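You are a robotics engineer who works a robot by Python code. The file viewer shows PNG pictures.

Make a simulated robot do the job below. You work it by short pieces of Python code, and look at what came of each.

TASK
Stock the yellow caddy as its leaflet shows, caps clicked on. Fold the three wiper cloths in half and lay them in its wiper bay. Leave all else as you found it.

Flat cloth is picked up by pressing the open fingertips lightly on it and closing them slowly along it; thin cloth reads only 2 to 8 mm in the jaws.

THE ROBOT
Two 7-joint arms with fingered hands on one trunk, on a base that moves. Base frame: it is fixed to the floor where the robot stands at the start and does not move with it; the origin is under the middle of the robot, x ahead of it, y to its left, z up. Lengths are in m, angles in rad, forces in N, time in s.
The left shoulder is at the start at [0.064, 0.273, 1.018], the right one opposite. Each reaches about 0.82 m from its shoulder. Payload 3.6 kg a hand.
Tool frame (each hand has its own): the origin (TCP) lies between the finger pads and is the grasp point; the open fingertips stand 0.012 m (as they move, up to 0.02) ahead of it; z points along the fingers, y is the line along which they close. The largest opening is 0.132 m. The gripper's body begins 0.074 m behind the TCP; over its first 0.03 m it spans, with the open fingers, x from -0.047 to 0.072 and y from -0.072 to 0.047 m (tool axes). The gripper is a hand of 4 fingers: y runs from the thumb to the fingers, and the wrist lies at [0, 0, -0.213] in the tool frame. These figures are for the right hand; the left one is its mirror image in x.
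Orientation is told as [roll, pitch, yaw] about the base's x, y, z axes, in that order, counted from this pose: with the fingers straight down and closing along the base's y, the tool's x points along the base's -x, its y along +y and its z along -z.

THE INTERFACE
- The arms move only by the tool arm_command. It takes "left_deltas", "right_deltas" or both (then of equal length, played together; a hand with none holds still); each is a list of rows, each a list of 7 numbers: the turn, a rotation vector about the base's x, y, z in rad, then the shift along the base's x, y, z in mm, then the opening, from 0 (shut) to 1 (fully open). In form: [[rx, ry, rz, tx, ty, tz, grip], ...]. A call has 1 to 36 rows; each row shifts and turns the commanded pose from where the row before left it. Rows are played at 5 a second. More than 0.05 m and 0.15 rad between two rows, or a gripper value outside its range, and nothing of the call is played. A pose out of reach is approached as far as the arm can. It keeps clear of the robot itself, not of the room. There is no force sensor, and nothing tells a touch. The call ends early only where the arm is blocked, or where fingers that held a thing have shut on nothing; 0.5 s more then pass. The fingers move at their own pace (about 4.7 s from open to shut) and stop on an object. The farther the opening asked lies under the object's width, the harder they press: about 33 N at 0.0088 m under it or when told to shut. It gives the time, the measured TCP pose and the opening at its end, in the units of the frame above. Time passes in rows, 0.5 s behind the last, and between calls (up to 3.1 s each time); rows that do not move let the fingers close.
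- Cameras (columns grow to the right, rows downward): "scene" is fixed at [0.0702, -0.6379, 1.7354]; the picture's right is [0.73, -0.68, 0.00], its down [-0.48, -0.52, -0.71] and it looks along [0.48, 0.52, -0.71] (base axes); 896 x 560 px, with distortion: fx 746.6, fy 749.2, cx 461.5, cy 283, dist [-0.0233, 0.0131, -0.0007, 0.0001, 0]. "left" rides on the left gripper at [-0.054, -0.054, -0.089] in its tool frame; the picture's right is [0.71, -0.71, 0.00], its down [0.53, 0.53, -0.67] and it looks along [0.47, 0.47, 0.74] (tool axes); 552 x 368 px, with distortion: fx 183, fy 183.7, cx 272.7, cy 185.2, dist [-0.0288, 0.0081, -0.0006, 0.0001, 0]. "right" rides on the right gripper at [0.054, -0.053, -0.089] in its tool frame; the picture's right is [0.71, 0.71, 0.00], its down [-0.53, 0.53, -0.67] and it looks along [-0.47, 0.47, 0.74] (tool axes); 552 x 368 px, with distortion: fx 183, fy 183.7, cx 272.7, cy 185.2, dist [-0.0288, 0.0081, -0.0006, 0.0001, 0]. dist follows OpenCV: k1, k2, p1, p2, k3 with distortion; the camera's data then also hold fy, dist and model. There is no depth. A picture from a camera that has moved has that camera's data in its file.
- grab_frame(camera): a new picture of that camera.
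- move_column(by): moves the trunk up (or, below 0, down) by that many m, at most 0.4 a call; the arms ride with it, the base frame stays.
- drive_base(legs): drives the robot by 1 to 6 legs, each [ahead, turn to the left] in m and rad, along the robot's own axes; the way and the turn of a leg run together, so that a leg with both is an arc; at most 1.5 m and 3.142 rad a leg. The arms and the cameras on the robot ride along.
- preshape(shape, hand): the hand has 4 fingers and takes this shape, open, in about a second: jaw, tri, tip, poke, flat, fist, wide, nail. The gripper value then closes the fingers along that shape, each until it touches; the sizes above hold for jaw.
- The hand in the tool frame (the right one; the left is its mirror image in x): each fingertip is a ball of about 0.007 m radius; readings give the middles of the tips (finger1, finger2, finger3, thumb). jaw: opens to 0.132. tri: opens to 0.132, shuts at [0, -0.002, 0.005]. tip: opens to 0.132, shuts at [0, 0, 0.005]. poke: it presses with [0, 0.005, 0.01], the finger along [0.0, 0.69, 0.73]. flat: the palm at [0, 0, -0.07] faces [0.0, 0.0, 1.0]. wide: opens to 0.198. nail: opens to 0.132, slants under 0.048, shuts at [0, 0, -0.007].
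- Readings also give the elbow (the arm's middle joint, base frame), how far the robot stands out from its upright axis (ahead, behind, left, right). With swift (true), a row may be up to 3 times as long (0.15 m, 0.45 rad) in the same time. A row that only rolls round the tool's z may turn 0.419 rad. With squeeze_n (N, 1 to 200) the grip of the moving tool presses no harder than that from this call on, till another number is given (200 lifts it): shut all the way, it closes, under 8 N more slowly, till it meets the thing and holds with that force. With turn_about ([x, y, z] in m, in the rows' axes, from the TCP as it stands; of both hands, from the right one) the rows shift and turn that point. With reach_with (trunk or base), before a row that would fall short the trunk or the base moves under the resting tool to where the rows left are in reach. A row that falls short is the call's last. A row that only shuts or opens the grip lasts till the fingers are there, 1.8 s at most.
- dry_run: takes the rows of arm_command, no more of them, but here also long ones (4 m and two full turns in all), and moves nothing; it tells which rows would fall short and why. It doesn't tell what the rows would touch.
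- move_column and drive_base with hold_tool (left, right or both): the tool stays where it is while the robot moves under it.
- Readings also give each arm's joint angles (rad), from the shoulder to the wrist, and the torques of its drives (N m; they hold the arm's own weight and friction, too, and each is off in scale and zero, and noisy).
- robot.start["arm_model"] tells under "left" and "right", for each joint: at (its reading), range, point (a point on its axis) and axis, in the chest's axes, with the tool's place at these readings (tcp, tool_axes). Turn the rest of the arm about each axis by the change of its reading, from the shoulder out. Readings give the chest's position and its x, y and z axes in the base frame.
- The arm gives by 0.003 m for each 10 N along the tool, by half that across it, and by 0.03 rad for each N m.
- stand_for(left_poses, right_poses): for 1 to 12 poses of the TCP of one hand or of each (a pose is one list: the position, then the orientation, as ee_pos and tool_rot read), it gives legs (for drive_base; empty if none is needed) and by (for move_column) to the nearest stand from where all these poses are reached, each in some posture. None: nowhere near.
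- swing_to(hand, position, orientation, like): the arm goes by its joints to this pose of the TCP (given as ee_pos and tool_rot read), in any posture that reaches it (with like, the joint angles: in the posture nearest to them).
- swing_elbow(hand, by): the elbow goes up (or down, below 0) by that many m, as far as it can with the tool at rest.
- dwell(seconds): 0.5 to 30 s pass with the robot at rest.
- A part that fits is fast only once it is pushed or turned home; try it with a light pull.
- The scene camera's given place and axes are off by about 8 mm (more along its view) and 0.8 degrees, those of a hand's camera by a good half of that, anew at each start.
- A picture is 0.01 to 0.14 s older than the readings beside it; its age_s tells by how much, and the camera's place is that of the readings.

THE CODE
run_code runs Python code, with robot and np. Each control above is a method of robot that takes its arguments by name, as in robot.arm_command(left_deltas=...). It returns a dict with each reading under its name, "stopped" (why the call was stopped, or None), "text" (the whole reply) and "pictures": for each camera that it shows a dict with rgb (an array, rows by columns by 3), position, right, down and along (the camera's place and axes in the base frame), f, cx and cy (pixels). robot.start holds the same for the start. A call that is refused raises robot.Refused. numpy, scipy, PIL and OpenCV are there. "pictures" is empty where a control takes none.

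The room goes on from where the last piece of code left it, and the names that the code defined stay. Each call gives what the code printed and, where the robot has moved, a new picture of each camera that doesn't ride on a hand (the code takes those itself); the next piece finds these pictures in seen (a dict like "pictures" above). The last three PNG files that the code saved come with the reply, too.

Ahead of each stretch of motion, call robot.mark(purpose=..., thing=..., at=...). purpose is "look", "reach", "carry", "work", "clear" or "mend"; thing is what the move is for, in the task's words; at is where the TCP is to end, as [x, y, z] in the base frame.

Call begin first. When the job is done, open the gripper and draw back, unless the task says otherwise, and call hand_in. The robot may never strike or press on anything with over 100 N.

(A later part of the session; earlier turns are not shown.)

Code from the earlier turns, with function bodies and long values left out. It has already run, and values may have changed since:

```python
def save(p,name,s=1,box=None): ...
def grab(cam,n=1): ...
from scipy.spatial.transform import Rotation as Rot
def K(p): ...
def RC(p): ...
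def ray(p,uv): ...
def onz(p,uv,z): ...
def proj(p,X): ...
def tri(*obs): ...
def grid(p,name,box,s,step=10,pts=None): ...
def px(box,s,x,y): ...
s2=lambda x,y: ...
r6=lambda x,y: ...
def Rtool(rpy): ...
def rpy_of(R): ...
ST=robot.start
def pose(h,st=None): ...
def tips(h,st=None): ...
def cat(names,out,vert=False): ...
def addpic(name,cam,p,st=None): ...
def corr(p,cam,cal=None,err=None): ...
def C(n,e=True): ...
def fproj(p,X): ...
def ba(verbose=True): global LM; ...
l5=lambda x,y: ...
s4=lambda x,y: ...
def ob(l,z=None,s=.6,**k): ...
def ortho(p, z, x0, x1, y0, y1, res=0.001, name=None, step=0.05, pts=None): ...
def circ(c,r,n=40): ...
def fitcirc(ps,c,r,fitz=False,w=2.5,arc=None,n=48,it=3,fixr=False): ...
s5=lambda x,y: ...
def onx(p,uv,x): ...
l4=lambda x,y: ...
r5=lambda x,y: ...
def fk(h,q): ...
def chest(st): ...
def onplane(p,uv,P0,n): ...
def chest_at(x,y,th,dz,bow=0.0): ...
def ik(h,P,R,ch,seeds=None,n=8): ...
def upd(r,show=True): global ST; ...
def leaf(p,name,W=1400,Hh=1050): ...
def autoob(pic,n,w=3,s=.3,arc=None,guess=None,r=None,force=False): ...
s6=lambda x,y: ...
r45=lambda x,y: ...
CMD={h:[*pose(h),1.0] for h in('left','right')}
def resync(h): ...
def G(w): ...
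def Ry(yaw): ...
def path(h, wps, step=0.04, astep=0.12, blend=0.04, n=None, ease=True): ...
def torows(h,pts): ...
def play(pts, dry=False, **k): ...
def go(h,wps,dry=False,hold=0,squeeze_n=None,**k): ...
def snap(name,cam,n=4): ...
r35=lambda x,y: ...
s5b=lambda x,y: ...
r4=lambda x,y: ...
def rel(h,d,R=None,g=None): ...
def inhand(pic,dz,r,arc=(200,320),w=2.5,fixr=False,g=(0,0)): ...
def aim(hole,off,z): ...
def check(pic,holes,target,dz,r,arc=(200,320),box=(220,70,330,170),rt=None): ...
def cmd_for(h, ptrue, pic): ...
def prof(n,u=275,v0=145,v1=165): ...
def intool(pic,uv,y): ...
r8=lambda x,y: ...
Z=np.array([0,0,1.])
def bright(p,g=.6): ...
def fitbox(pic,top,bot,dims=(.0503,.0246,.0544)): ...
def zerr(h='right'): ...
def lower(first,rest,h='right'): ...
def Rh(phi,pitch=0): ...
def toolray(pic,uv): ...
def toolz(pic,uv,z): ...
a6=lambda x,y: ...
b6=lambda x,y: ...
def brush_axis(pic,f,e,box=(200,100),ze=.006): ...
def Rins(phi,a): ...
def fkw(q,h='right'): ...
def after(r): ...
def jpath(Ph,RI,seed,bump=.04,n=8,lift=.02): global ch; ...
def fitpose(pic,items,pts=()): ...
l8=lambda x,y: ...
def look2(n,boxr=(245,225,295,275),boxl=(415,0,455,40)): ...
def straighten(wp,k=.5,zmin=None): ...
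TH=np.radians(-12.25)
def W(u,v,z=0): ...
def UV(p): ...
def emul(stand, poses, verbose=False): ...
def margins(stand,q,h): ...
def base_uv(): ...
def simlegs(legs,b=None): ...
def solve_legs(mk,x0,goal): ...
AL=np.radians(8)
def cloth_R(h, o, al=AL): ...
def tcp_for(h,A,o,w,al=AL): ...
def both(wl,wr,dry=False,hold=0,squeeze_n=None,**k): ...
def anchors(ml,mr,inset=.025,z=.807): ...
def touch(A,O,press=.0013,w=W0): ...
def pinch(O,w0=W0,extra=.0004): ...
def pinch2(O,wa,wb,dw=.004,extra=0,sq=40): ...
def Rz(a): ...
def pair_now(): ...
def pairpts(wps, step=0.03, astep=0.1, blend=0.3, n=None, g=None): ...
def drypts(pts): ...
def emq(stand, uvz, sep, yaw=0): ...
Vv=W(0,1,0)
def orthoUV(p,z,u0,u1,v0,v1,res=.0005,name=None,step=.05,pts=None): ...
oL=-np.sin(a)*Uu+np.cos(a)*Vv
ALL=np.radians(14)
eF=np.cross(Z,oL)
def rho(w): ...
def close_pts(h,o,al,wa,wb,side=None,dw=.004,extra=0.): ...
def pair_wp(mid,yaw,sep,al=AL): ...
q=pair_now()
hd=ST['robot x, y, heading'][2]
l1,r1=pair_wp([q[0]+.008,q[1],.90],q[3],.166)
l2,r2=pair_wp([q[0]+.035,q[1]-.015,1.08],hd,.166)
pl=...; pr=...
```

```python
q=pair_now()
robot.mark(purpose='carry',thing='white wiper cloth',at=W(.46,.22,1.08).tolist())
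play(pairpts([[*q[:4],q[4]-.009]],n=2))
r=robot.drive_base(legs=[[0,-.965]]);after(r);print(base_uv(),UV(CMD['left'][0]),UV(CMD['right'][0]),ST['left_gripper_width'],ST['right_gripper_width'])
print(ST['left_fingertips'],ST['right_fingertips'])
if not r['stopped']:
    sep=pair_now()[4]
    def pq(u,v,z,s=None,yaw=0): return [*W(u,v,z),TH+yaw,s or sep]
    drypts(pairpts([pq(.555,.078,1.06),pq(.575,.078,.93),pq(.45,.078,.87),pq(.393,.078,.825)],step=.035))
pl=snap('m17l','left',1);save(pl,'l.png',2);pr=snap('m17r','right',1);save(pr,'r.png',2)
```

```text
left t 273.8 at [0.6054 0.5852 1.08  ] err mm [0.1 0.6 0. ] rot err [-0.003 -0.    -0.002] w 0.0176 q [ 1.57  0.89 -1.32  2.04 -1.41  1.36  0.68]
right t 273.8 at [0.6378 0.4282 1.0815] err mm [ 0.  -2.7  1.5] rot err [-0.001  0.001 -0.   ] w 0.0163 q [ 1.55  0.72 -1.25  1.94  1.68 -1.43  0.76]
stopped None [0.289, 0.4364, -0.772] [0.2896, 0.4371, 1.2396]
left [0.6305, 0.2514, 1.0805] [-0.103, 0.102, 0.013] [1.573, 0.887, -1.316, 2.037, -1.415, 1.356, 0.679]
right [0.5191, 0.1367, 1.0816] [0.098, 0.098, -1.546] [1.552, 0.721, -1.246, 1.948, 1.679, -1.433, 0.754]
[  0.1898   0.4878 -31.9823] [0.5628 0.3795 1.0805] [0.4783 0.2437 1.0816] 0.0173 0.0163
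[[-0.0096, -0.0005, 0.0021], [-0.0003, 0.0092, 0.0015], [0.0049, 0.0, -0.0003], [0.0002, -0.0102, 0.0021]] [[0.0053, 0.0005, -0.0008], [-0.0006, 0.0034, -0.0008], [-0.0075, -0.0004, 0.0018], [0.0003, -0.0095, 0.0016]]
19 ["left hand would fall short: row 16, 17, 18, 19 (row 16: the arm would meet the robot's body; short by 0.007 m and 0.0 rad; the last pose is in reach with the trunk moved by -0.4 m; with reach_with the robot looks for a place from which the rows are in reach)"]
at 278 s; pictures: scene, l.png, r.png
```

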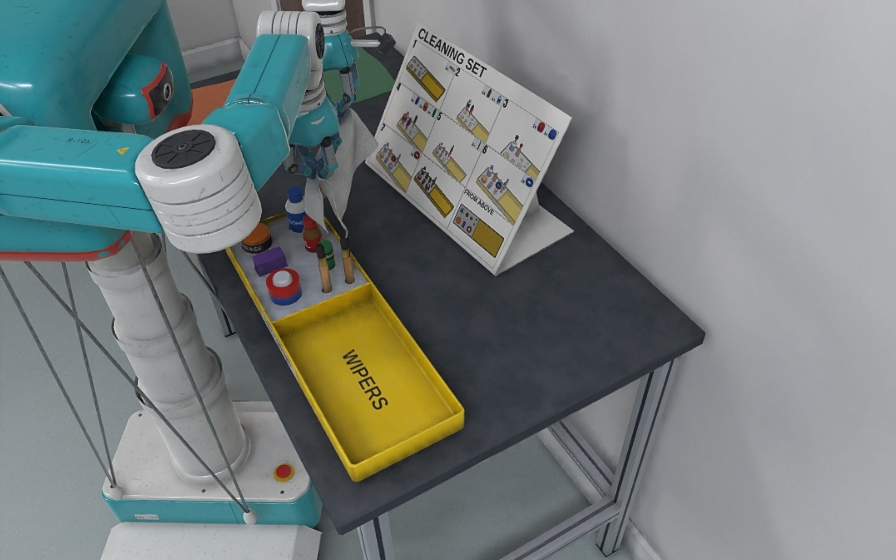

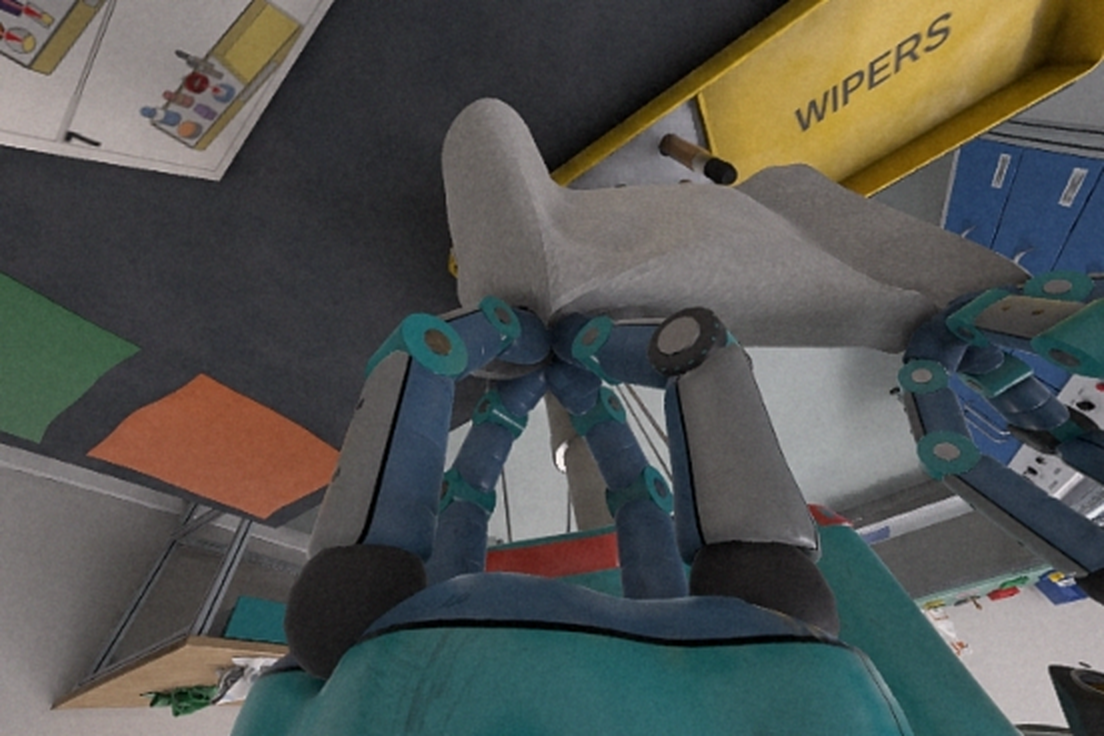

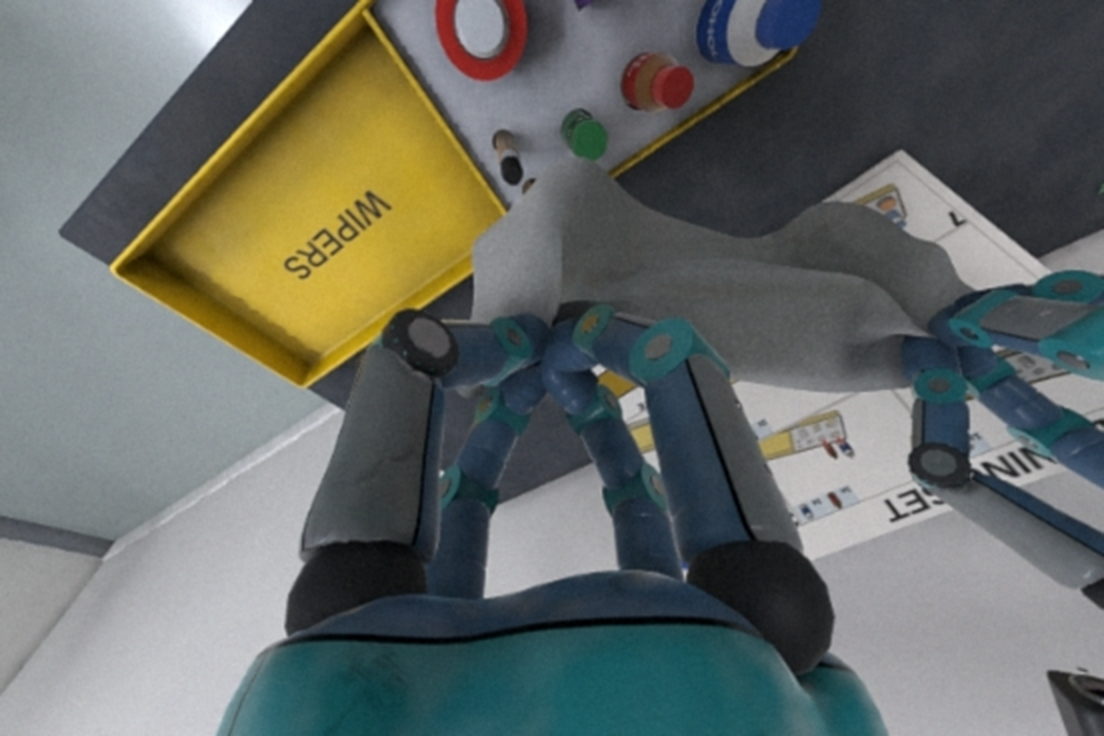

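```python
def pw(u,v,z,sep,pl_=0,pr_=0,yaw=0,al=AL):
    l,r=pair_wp(W(u,v,z),TH+yaw,sep,al)
    return (l[0],Rot.from_rotvec(Vv*np.radians(pl_)).as_matrix()@l[1]),(r[0],Rot.from_rotvec(Vv*np.radians(pr_)).as_matrix()@r[1])
def lr(ws): return [w[0] for w in ws],[w[1] for w in ws]
print(UV(Rot.from_rotvec(Vv*.2).as_matrix()@Z),sep,ST['left_elbow'])
for p in (10,15,20,25):
    ws=[pw(.56,.078,1.06,sep),pw(.565,.078,.93,sep),pw(.46,.078,.875,sep,p*.6),pw(.39,.078,.825,sep,p)]
    print(p);both(*lr(ws),dry=True,step=.035)
```

```text
[ 0.1987 -0.      0.9801] 0.15989387105202 [0.806, 0.518, 1.309]
10
18 ["left hand would fall short: row 16, 17, 18 (row 16: the arm would meet the robot's body; short by 0.014 m and 0.017 rad; the last pose is in reach with the trunk moved by -0.4 m; with reach_with the robot looks for a place from which the rows are in reach)"]
15
18 ["left hand would fall short: row 17, 18 (row 17: the arm would meet the robot's body; short by 0.031 m and 0.035 rad; the last pose is in reach with the trunk moved by -0.4 m; with reach_with the robot looks for a place from which the rows are in reach)"]
20
18 ["left hand would fall short: row 17, 18 (row 17: the arm would meet the robot's body; short by 0.026 m and 0.035 rad; the last pose is in reach with the trunk moved by -0.4 m; with reach_with the robot looks for a place from which the rows are in reach)"]
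25
18 ["left hand would fall short: row 17, 18 (row 17: the arm would meet the robot's body; short by 0.024 m and 0.052 rad; the last pose is in reach with the trunk moved by -0.4 m; with reach_with the robot looks for a place from which the rows are in reach)"]
at 280 s; pictures: scene
```

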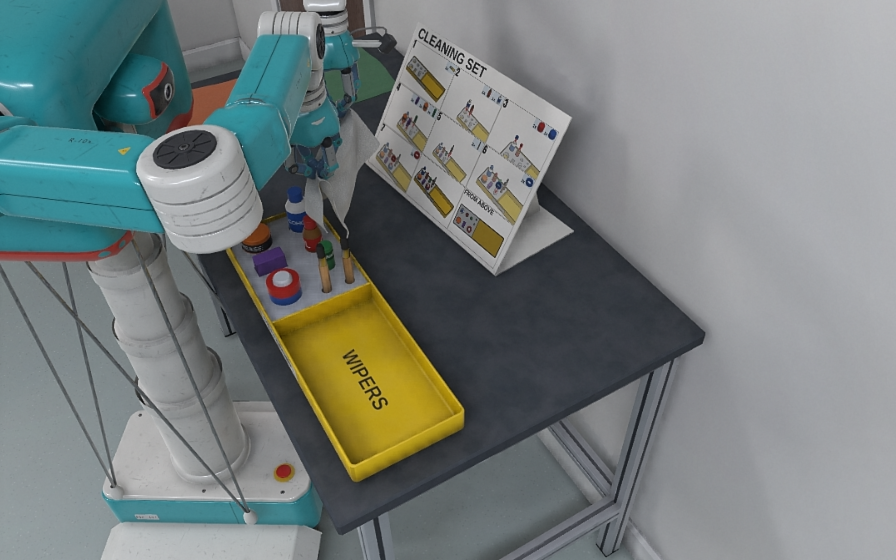

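```python
def emws(stand,ws,dz=0):
    x,y,th=ST['robot x, y, heading'];da=th-(TH+np.radians(stand[2]));b=W(stand[0],stand[1],0)
    f=lambda w:(np.array([x,y,-dz])+Rz(da)@(w[0]-b),Rz(da)@w[1])
    return [(f(l),f(r)) for l,r in ws]
def short(ws,step=.035):
    wl,wr=lr(ws);n=max(len(path('left',wl,step=step)),len(path('right',wr,step=step)))
    pts={'left':path('left',wl,n=n),'right':path('right',wr,n=n)}
    t=robot.dry_run(**{h+'_deltas':torows(h,pts[h][:36]) for h in pts})['text']
    return n,[l[:130] for l in t.split('\n') if 'fingertips' not in l]
b=base_uv()
for st,dz,p in [(b,-.06,0),(b,-.12,0),((.192,.492,-38),0,0),((.193,.495,-42),0,0),((.193,.495,-42),0,10),((.193,.495,-46),0,10),((.192,.492,-38),0,10)]:
    ws=[pw(.555,.078,1.06,sep),pw(.56,.078,.93,sep),pw(.46,.078,.875,sep,p*.6),pw(.39,.078,.825,sep,p)]
    print(np.round(st,3),dz,p,short(emws(st,ws,dz)))
```

```text
[  0.19    0.488 -31.982] -0.06 0 (18, ["left hand would fall short: row 16, 17, 18 (row 16: the arm would meet the robot's body; short by 0.009 m and 0.0 rad; the last po"])
[  0.19    0.488 -31.982] -0.12 0 (18, ["left hand would fall short: row 17, 18 (row 17: the arm would meet the robot's body; short by 0.009 m and 0.0 rad; the last pose i"])
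[  0.192   0.492 -38.   ] 0 0 (17, ["left hand would fall short: row 17 (row 17: the arm would meet the robot's body; short by 0.016 m and 0.0 rad; the last pose is in"])
[  0.193   0.495 -42.   ] 0 0 (17, ['every row is in reach'])
[  0.193   0.495 -42.   ] 0 10 (17, ['every row is in reach'])
[  0.193   0.495 -46.   ] 0 10 (17, ['right hand would fall short: row 8, 9, 10 (row 8: the arm is stretched; short by 0.006 m and 0.017 rad; another posture of the arm'])
[  0.192   0.492 -38.   ] 0 10 (17, ['every row is in reach'])
at 280 s; pictures: scene
```

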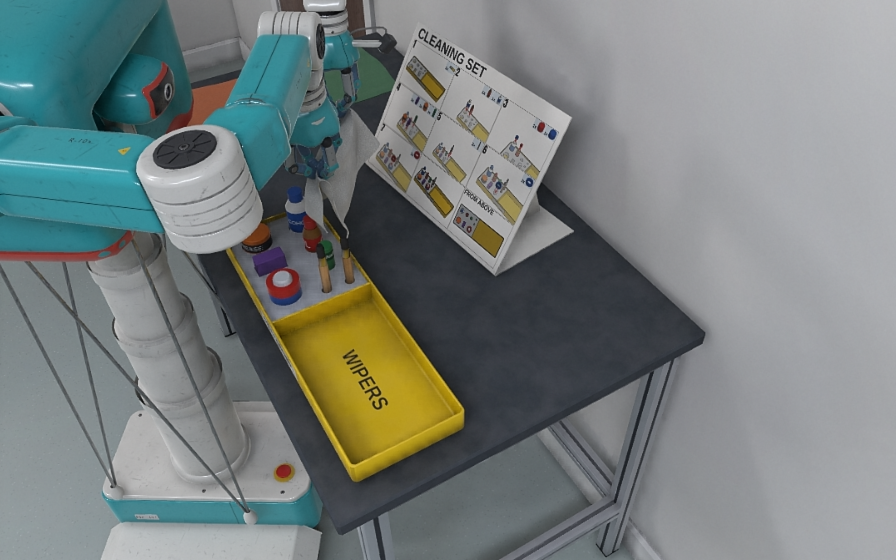

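```python
def lay_ws(sep,p=10,u0=.555,u1=.39,z1=.825,v=.078):
    return [pw(u0-.005,v,1.06,sep),pw(u0,v,.93,sep),pw((u0+u1)/2-.01,v,z1+.05,sep,p*.6),pw(u1,v,z1,sep,p)]
res=short(emws((.185,.501,-41),lay_ws(sep)));print(res)
if res[1][0].startswith('every'):
    r=robot.drive_base(legs=[[-.01,-.158]]);after(r);print(base_uv(),UV(CMD['left'][0]),UV(CMD['right'][0]),ST['left_gripper_width'],ST['right_gripper_width'])
    sep=pair_now()[4];print(short(lay_ws(sep)))
    pl=snap('m18l','left',1);save(pl,'l.png',2);pr=snap('m18r','right',1);save(pr,'r.png',2)
```

```text
(17, ['every row is in reach'])
stopped None [0.29, 0.4489, -0.933] [0.289, 0.4493, 1.2395]
left [0.5953, 0.2109, 1.0803] [-0.101, 0.101, -0.152] [1.573, 0.887, -1.316, 2.037, -1.415, 1.356, 0.679]
right [0.4665, 0.1155, 1.0811] [0.098, 0.098, -1.708] [1.552, 0.721, -1.246, 1.948, 1.679, -1.433, 0.754]
[  0.1882   0.5002 -41.207 ] [0.537  0.3324 1.0803] [0.4314 0.2119 1.0811] 0.0173 0.0163
(17, ['every row is in reach'])
at 283 s; pictures: scene, l.png, r.png
```

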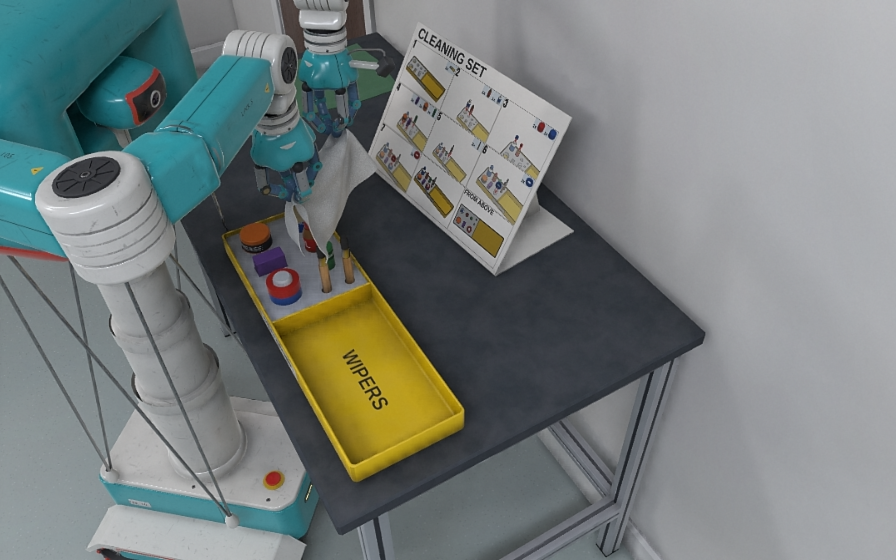

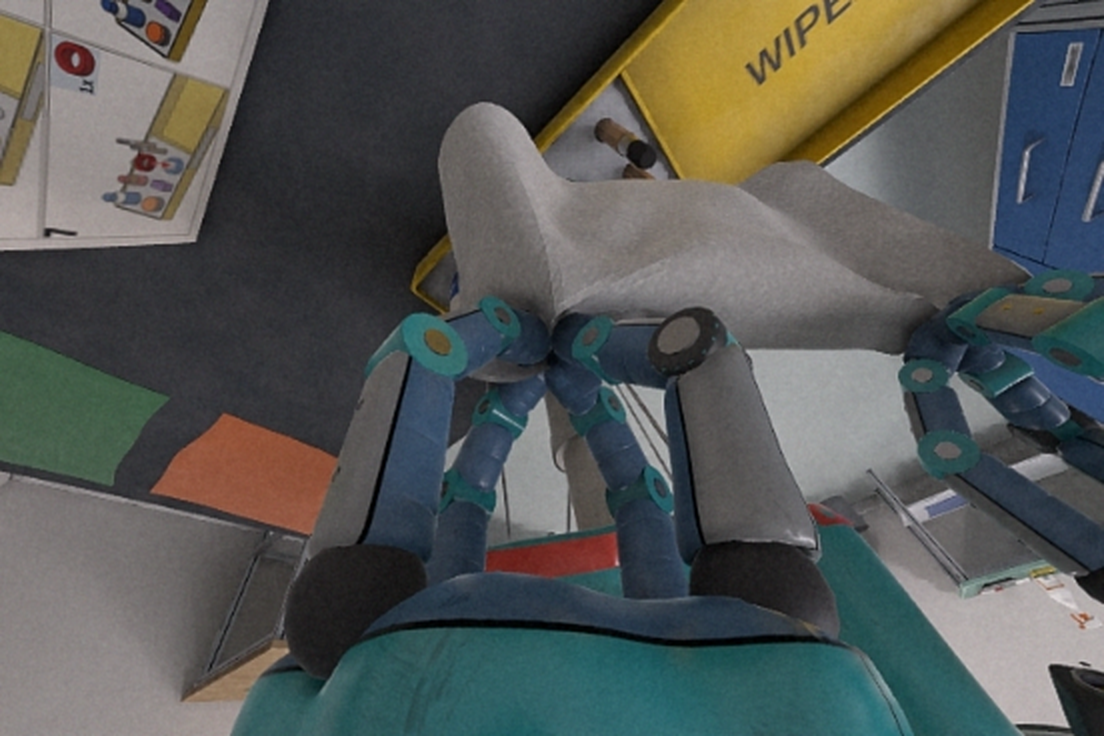

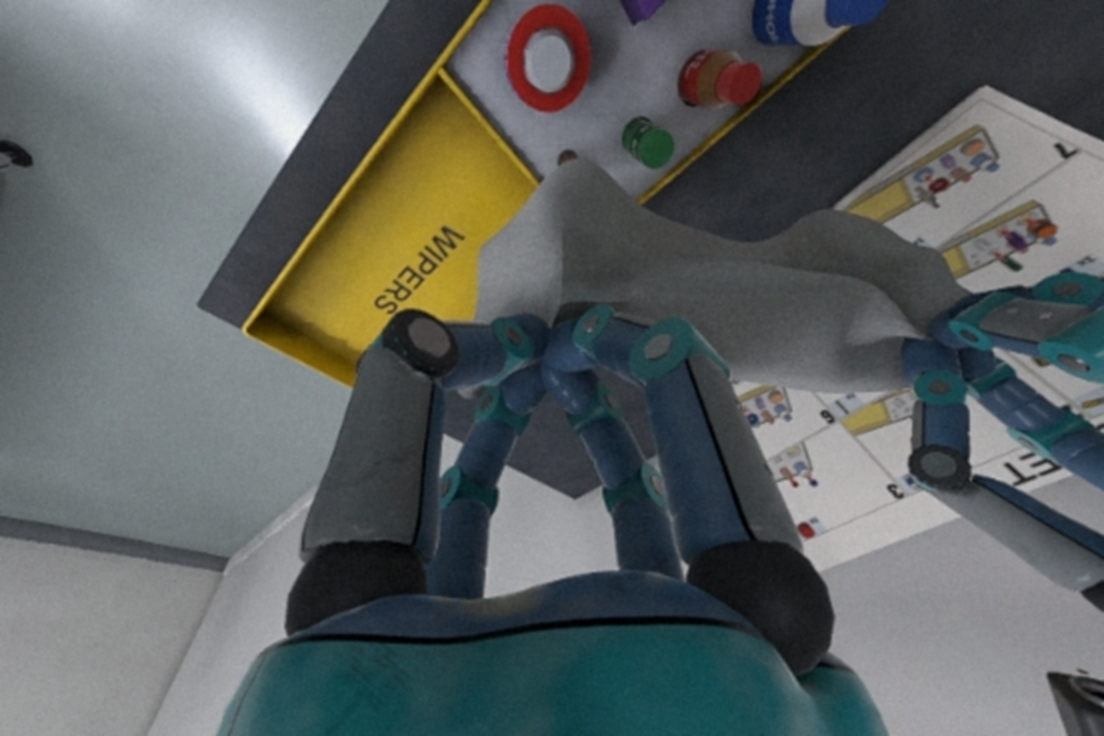

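```python
ws=[pw(.545,.085,1.07,sep),pw(.56,.078,.985,.167)]
print(short(ws+lay_ws(.167)[1:]))
robot.mark(purpose='carry',thing='white wiper cloth',at=ws[-1][1][0].tolist())
both(*lr(ws),step=.03,astep=.09)
print(ST['left_fingertips'],ST['right_fingertips'])
pl=snap('m19l','left',1);save(pl,'l.png',2);pr=snap('m19r','right',1);save(pr,'r.png',2)
ps=snap('m19s','scene',1);save(ps,'s.png',3,(250,170,570,490))
```

```text
(17, ['right hand would fall short: row 10 (row 10: the arm is stretched; short by 0.024 m and 0.0 rad; another posture of the arm reache'])
left t 287.0 at [0.5818 0.0387 0.9848] err mm [ 0.3 -0.3 -0.2] rot err [-0.004  0.003  0.   ] w 0.0166 q [ 1.55  0.35 -1.47  1.26 -1.57  1.24  1.14]
right t 287.0 at [ 0.5434 -0.1213  0.9964] err mm [-2.7  2.9 11.4] rot err [ 0.003 -0.    -0.001] w 0.0163 q [ 1.52  0.17 -1.17  0.18  1.58 -1.56 -1.22]
[[-0.0096, -0.0003, 0.0024], [0.0, 0.008, 0.0018], [0.0049, 0.0, -0.0003], [0.0002, -0.0088, 0.002]] [[0.0067, 0.0008, 0.0014], [-0.0003, 0.0038, 0.0], [-0.0064, 0.0003, 0.0008], [0.0003, -0.0095, 0.0016]]
at 288 s; pictures: scene, l.png, r.png, s.png
```

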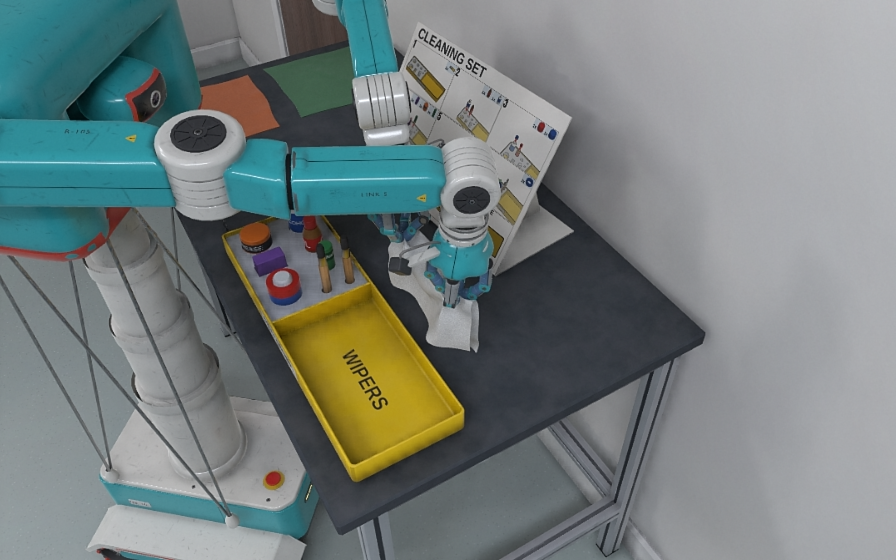

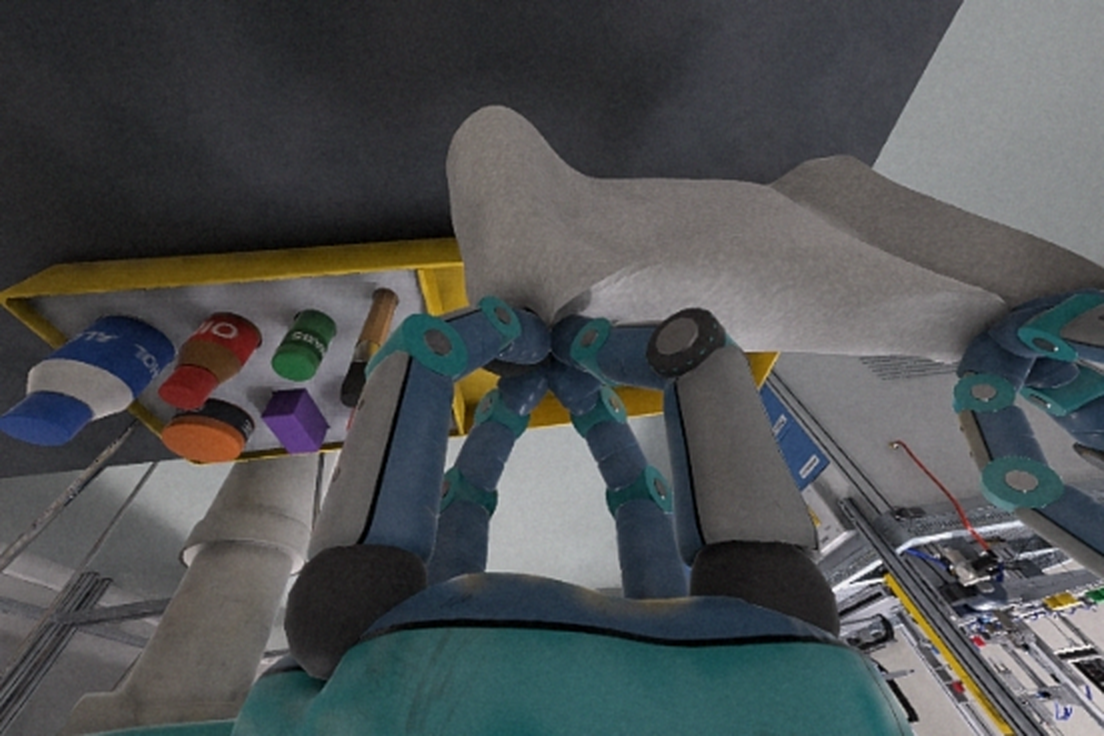

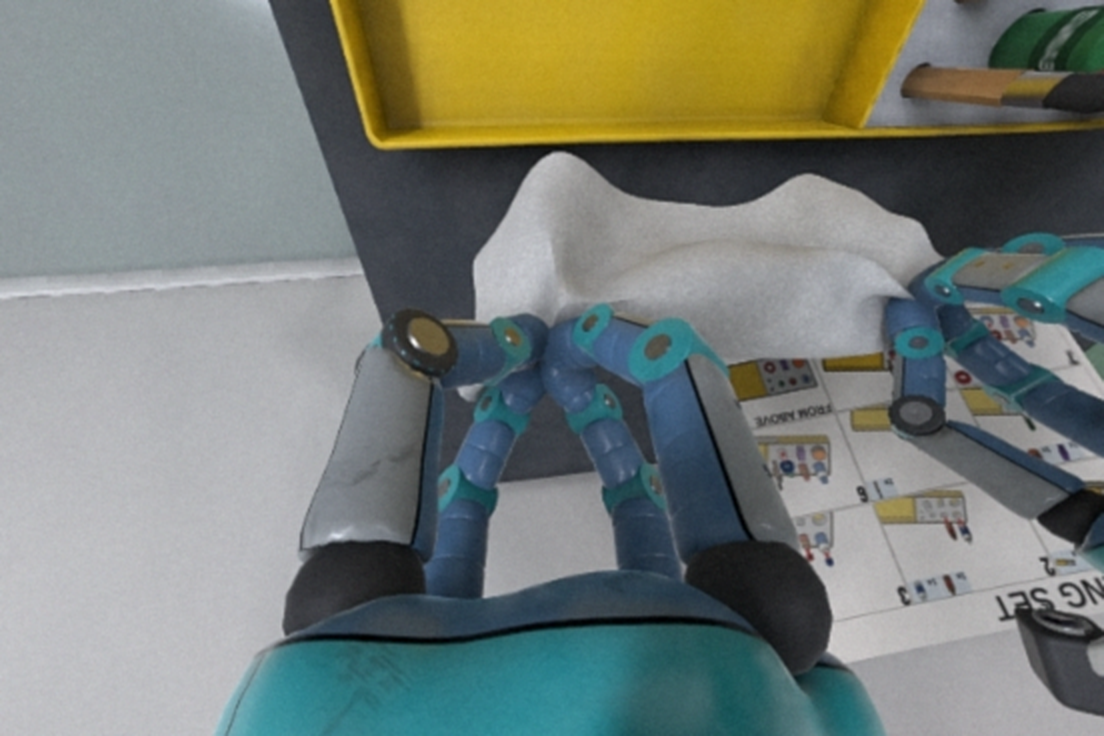

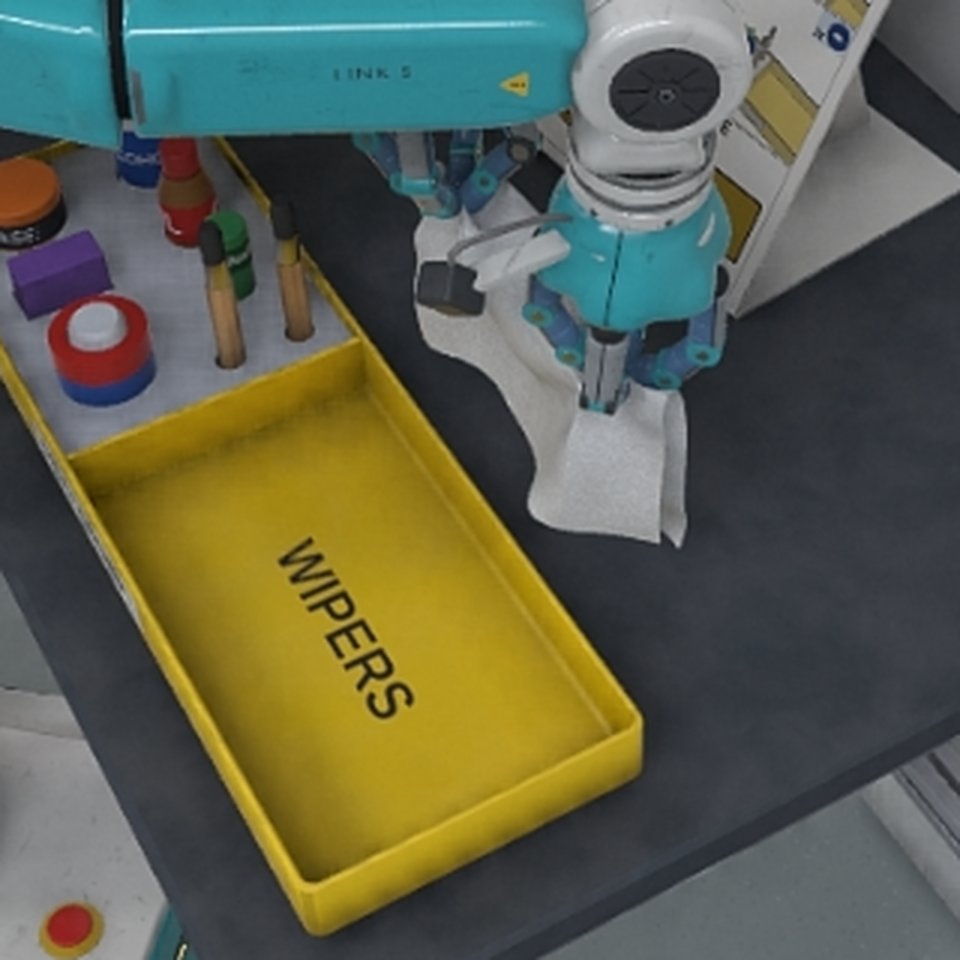

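```python
print(UV(onz(pr,(378/2,148/2),.841)),UV(onz(pr,(862/2,127/2),.841)),UV(onz(pl,(415/2,266/2),.841)))
resync('right')
s=.168
ws=[pw(.546,.078,.925,s,0,-12),pw(.48,.078,.875,s,4,-8),pw(.42,.078,.85,s,8,-2),pw(.388,.078,.828,s,10,0)]
res=short(ws,.018);print(res)
if res[1][0].startswith('every'):
    robot.mark(purpose='carry',thing='white wiper cloth',at=ws[-1][1][0].tolist())
    both(*lr(ws),step=.018,blend=.025)
    print(ST['left_fingertips'],ST['right_fingertips'])
    pl=snap('m20l','left',2);save(pl,'l.png',2);pr=snap('m20r','right',2);save(pr,'r.png',2)
    ps=snap('m20s','scene',2);save(ps,'s.png',3,(220,170,540,490))
```

```text
[ 0.5246 -0.076   0.841 ] [0.5206 0.2232 0.841 ] [0.5281 0.228  0.841 ]
(16, ['every row is in reach'])
left t 291.9 at [0.4134 0.0765 0.8287] err mm [-0.1  0.5  0.7] rot err [ 0.003  0.002 -0.004] w 0.0166 q [ 1.3  -0.   -1.59  1.12 -1.71  1.01  1.34]
right t 291.9 at [ 0.3777 -0.0879  0.8285] err mm [-0.2  0.3  0.5] rot err [-0.002  0.005 -0.005] w 0.016 q [ 0.99  0.76 -1.25  1.31  1.43 -1.26 -0.79]
[[-0.0096, -0.0003, 0.0024], [0.0, 0.008, 0.0018], [0.0049, 0.0, -0.0003], [0.0002, -0.0088, 0.002]] [[0.0067, 0.0008, 0.0014], [-0.0003, 0.0038, 0.0], [-0.0064, 0.0003, 0.0008], [0.0003, -0.0095, 0.0016]]
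at 292 s; pictures: scene, l.png, r.png, s.png
```

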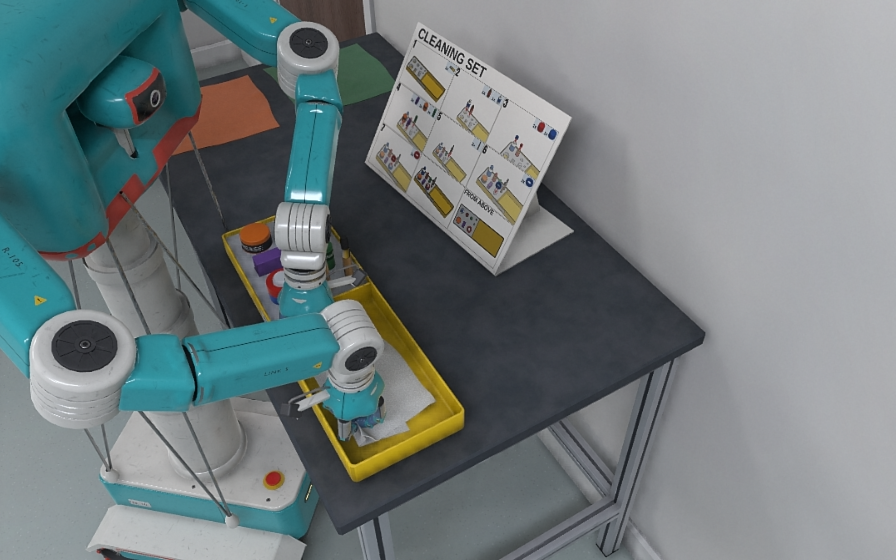

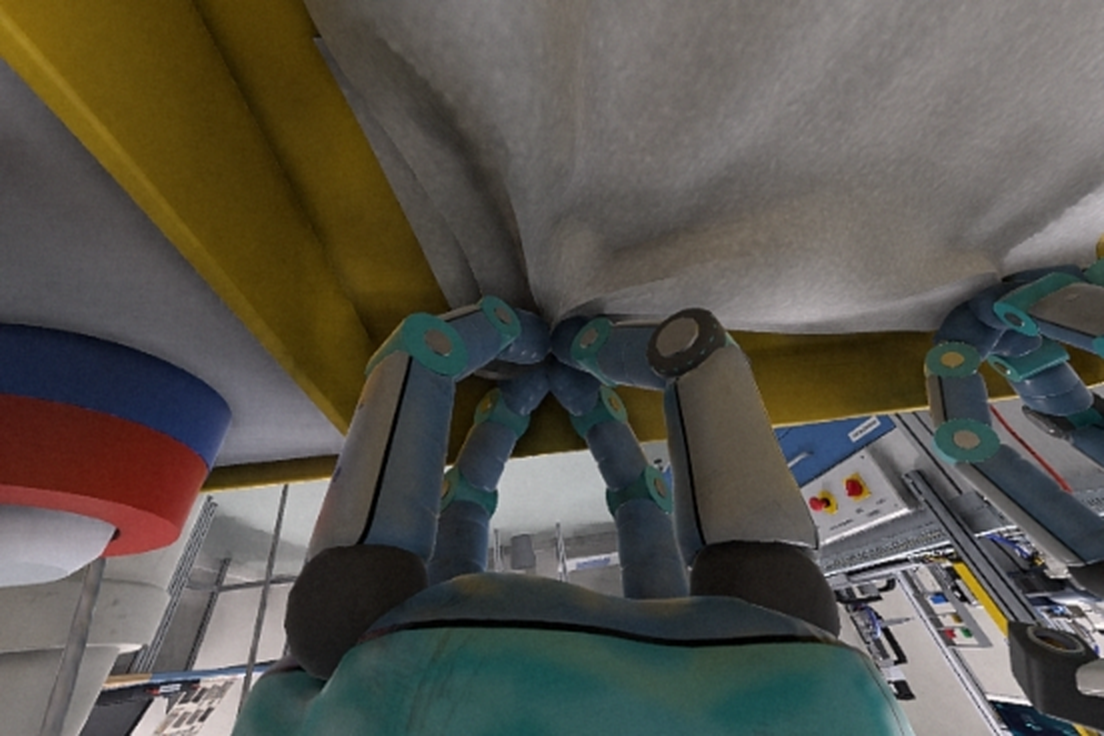

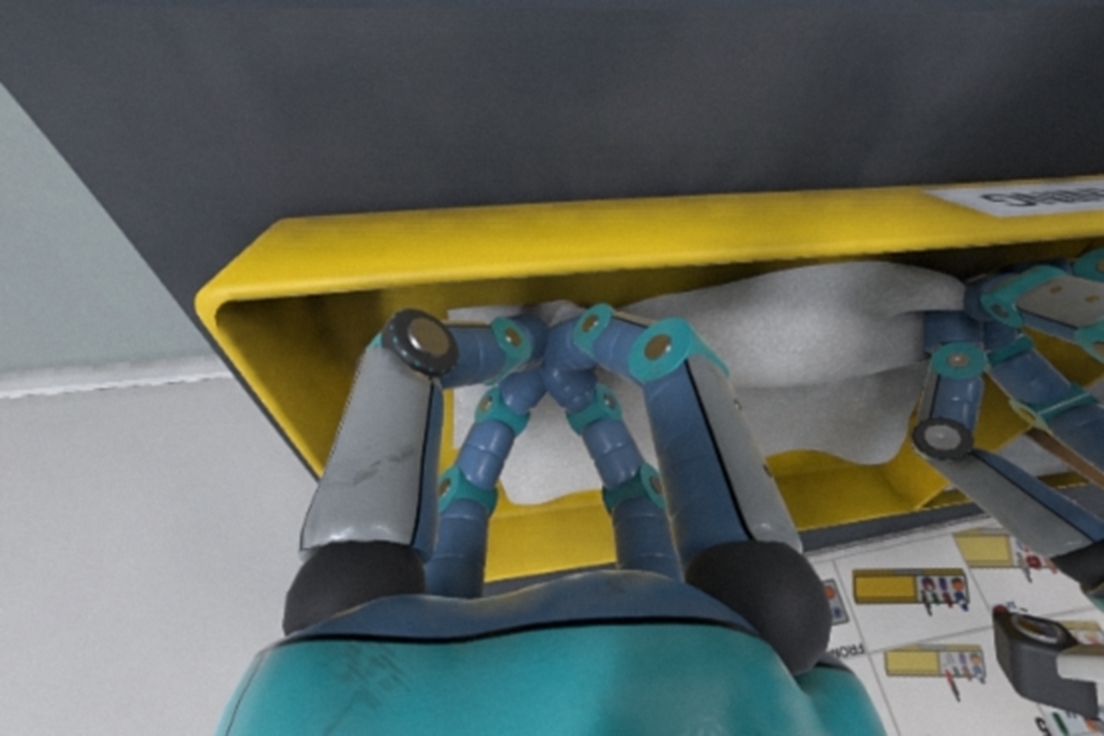

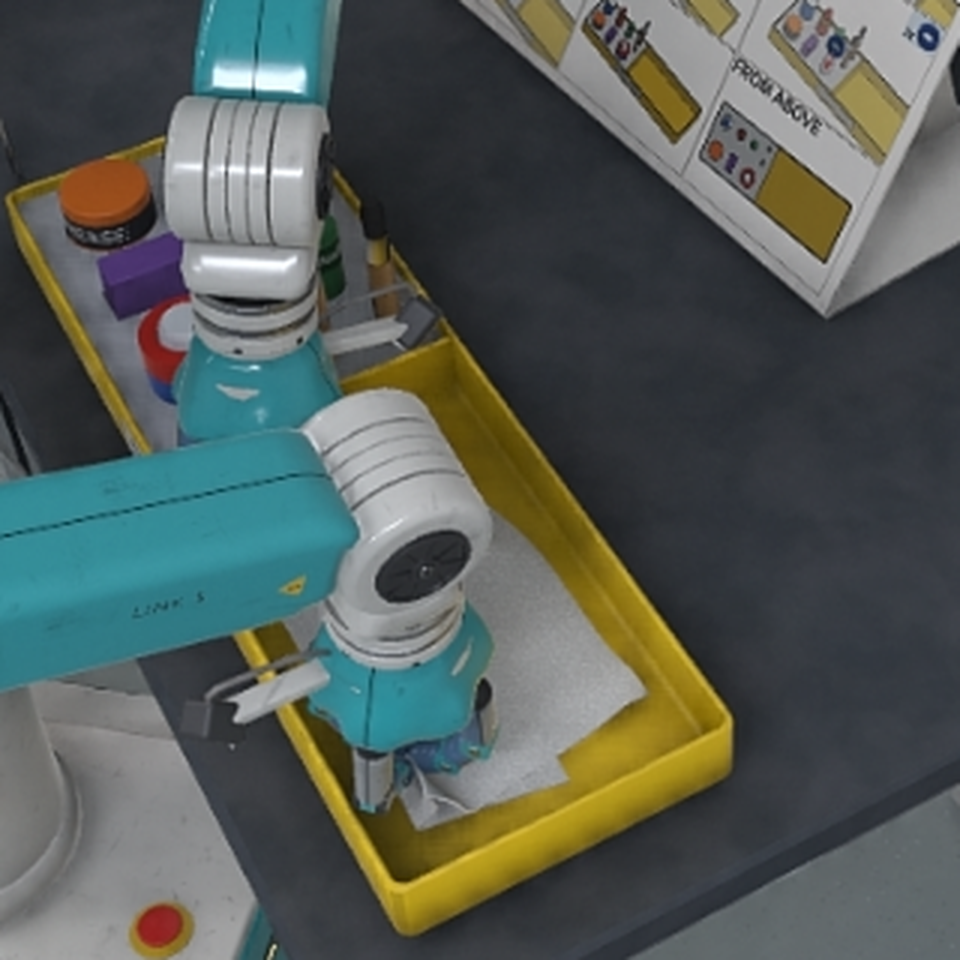

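```python
ps=snap('m21s','scene',8);orthoUV(ps,.806,.33,.56,-.10,.26,.0004,'s.png');pl=snap('m21l','left',4);orthoUV(pl,.806,.33,.56,-.10,.26,.0004,'l.png');pr=snap('m21r','right',4);orthoUV(pr,.806,.33,.56,-.10,.26,.0004,'r.png')
```

```text
at 292 s; pictures: s.png, l.png, r.png
```

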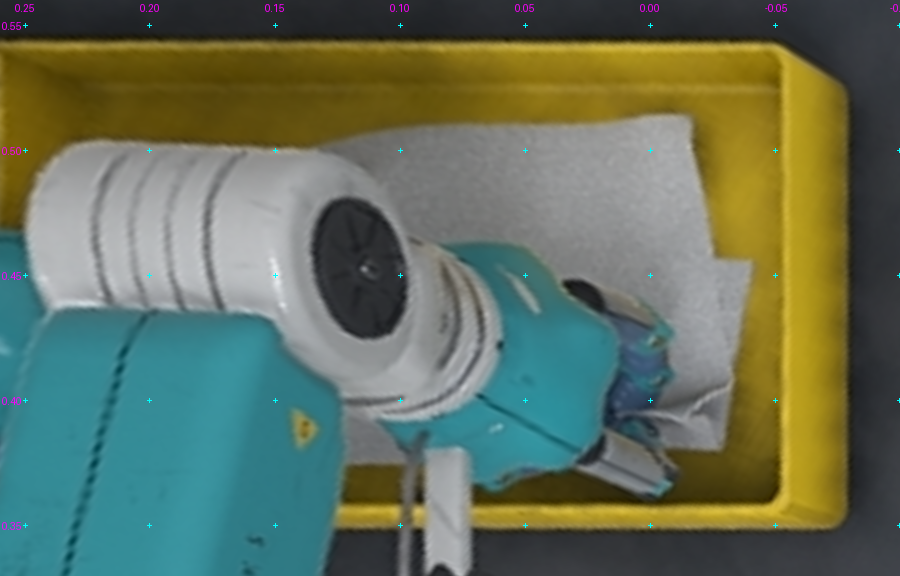

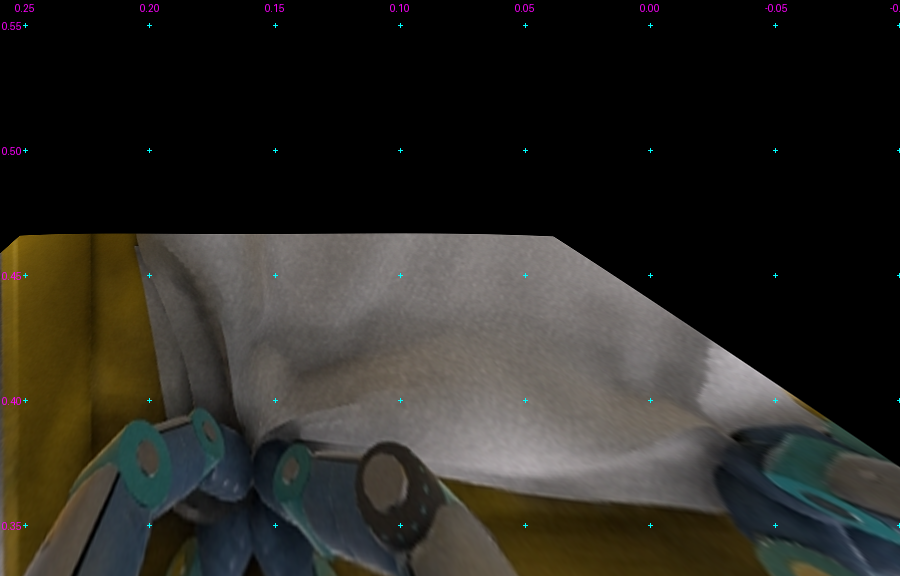

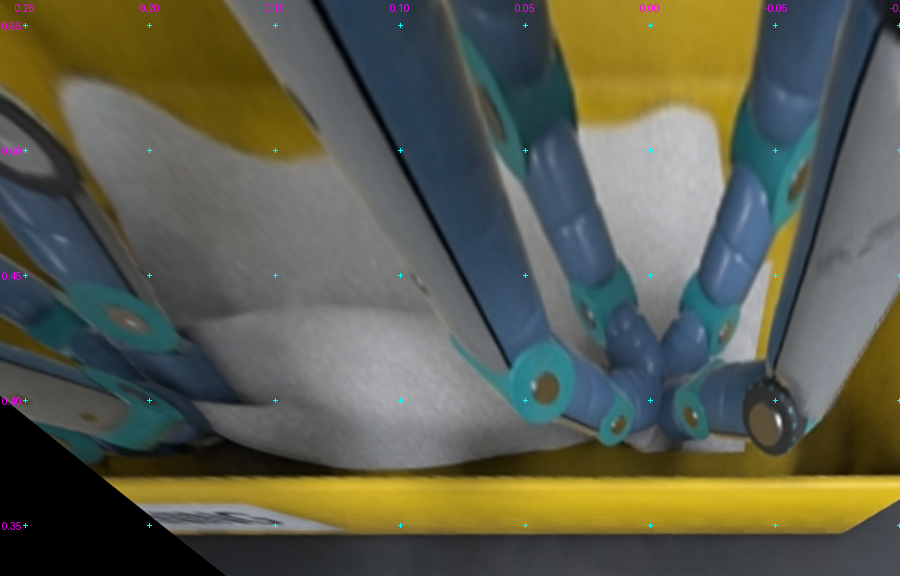

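```python
s=.175
ws=[pw(.44,.078,.885,.172,6,-4),pw(.497,.078,.915,s,0,-8),pw(.505,.078,.895,s,0,-8)]
res=short(ws,.018);print(res)
if res[1][0].startswith('every'):
    robot.mark(purpose='mend',thing='white wiper cloth',at=ws[-1][1][0].tolist())
    both(*lr(ws),step=.016,blend=.012)
    print(ST['left_fingertips'],ST['right_fingertips'])
    pl=snap('m22l','left',2);save(pl,'l.png',2);pr=snap('m22r','right',2);save(pr,'r.png',2)
    ps=snap('m22s','scene',2);save(ps,'s.png',3,(220,170,540,490))
```

```text
(10, ['every row is in reach'])
left t 294.6 at [0.5289 0.0544 0.895 ] err mm [ 0.3 -0.2  0. ] rot err [ 0. -0.  0.] w 0.0166 q [ 1.44  0.22 -1.57  1.25 -1.7   1.13  1.28]
right t 294.6 at [ 0.4921 -0.1161  0.8958] err mm [0.6 0.3 0.8] rot err [-0.001  0.003 -0.   ] w 0.016 q [ 1.18  0.56 -1.19  0.98  1.5  -1.27 -0.91]
[[-0.0096, -0.0003, 0.0024], [0.0, 0.008, 0.0018], [0.0049, 0.0, -0.0003], [0.0002, -0.0088, 0.002]] [[0.0067, 0.0008, 0.0014], [-0.0003, 0.0038, 0.0], [-0.0064, 0.0003, 0.0008], [0.0003, -0.0095, 0.0016]]
at 295 s; pictures: scene, l.png, r.png, s.png
```

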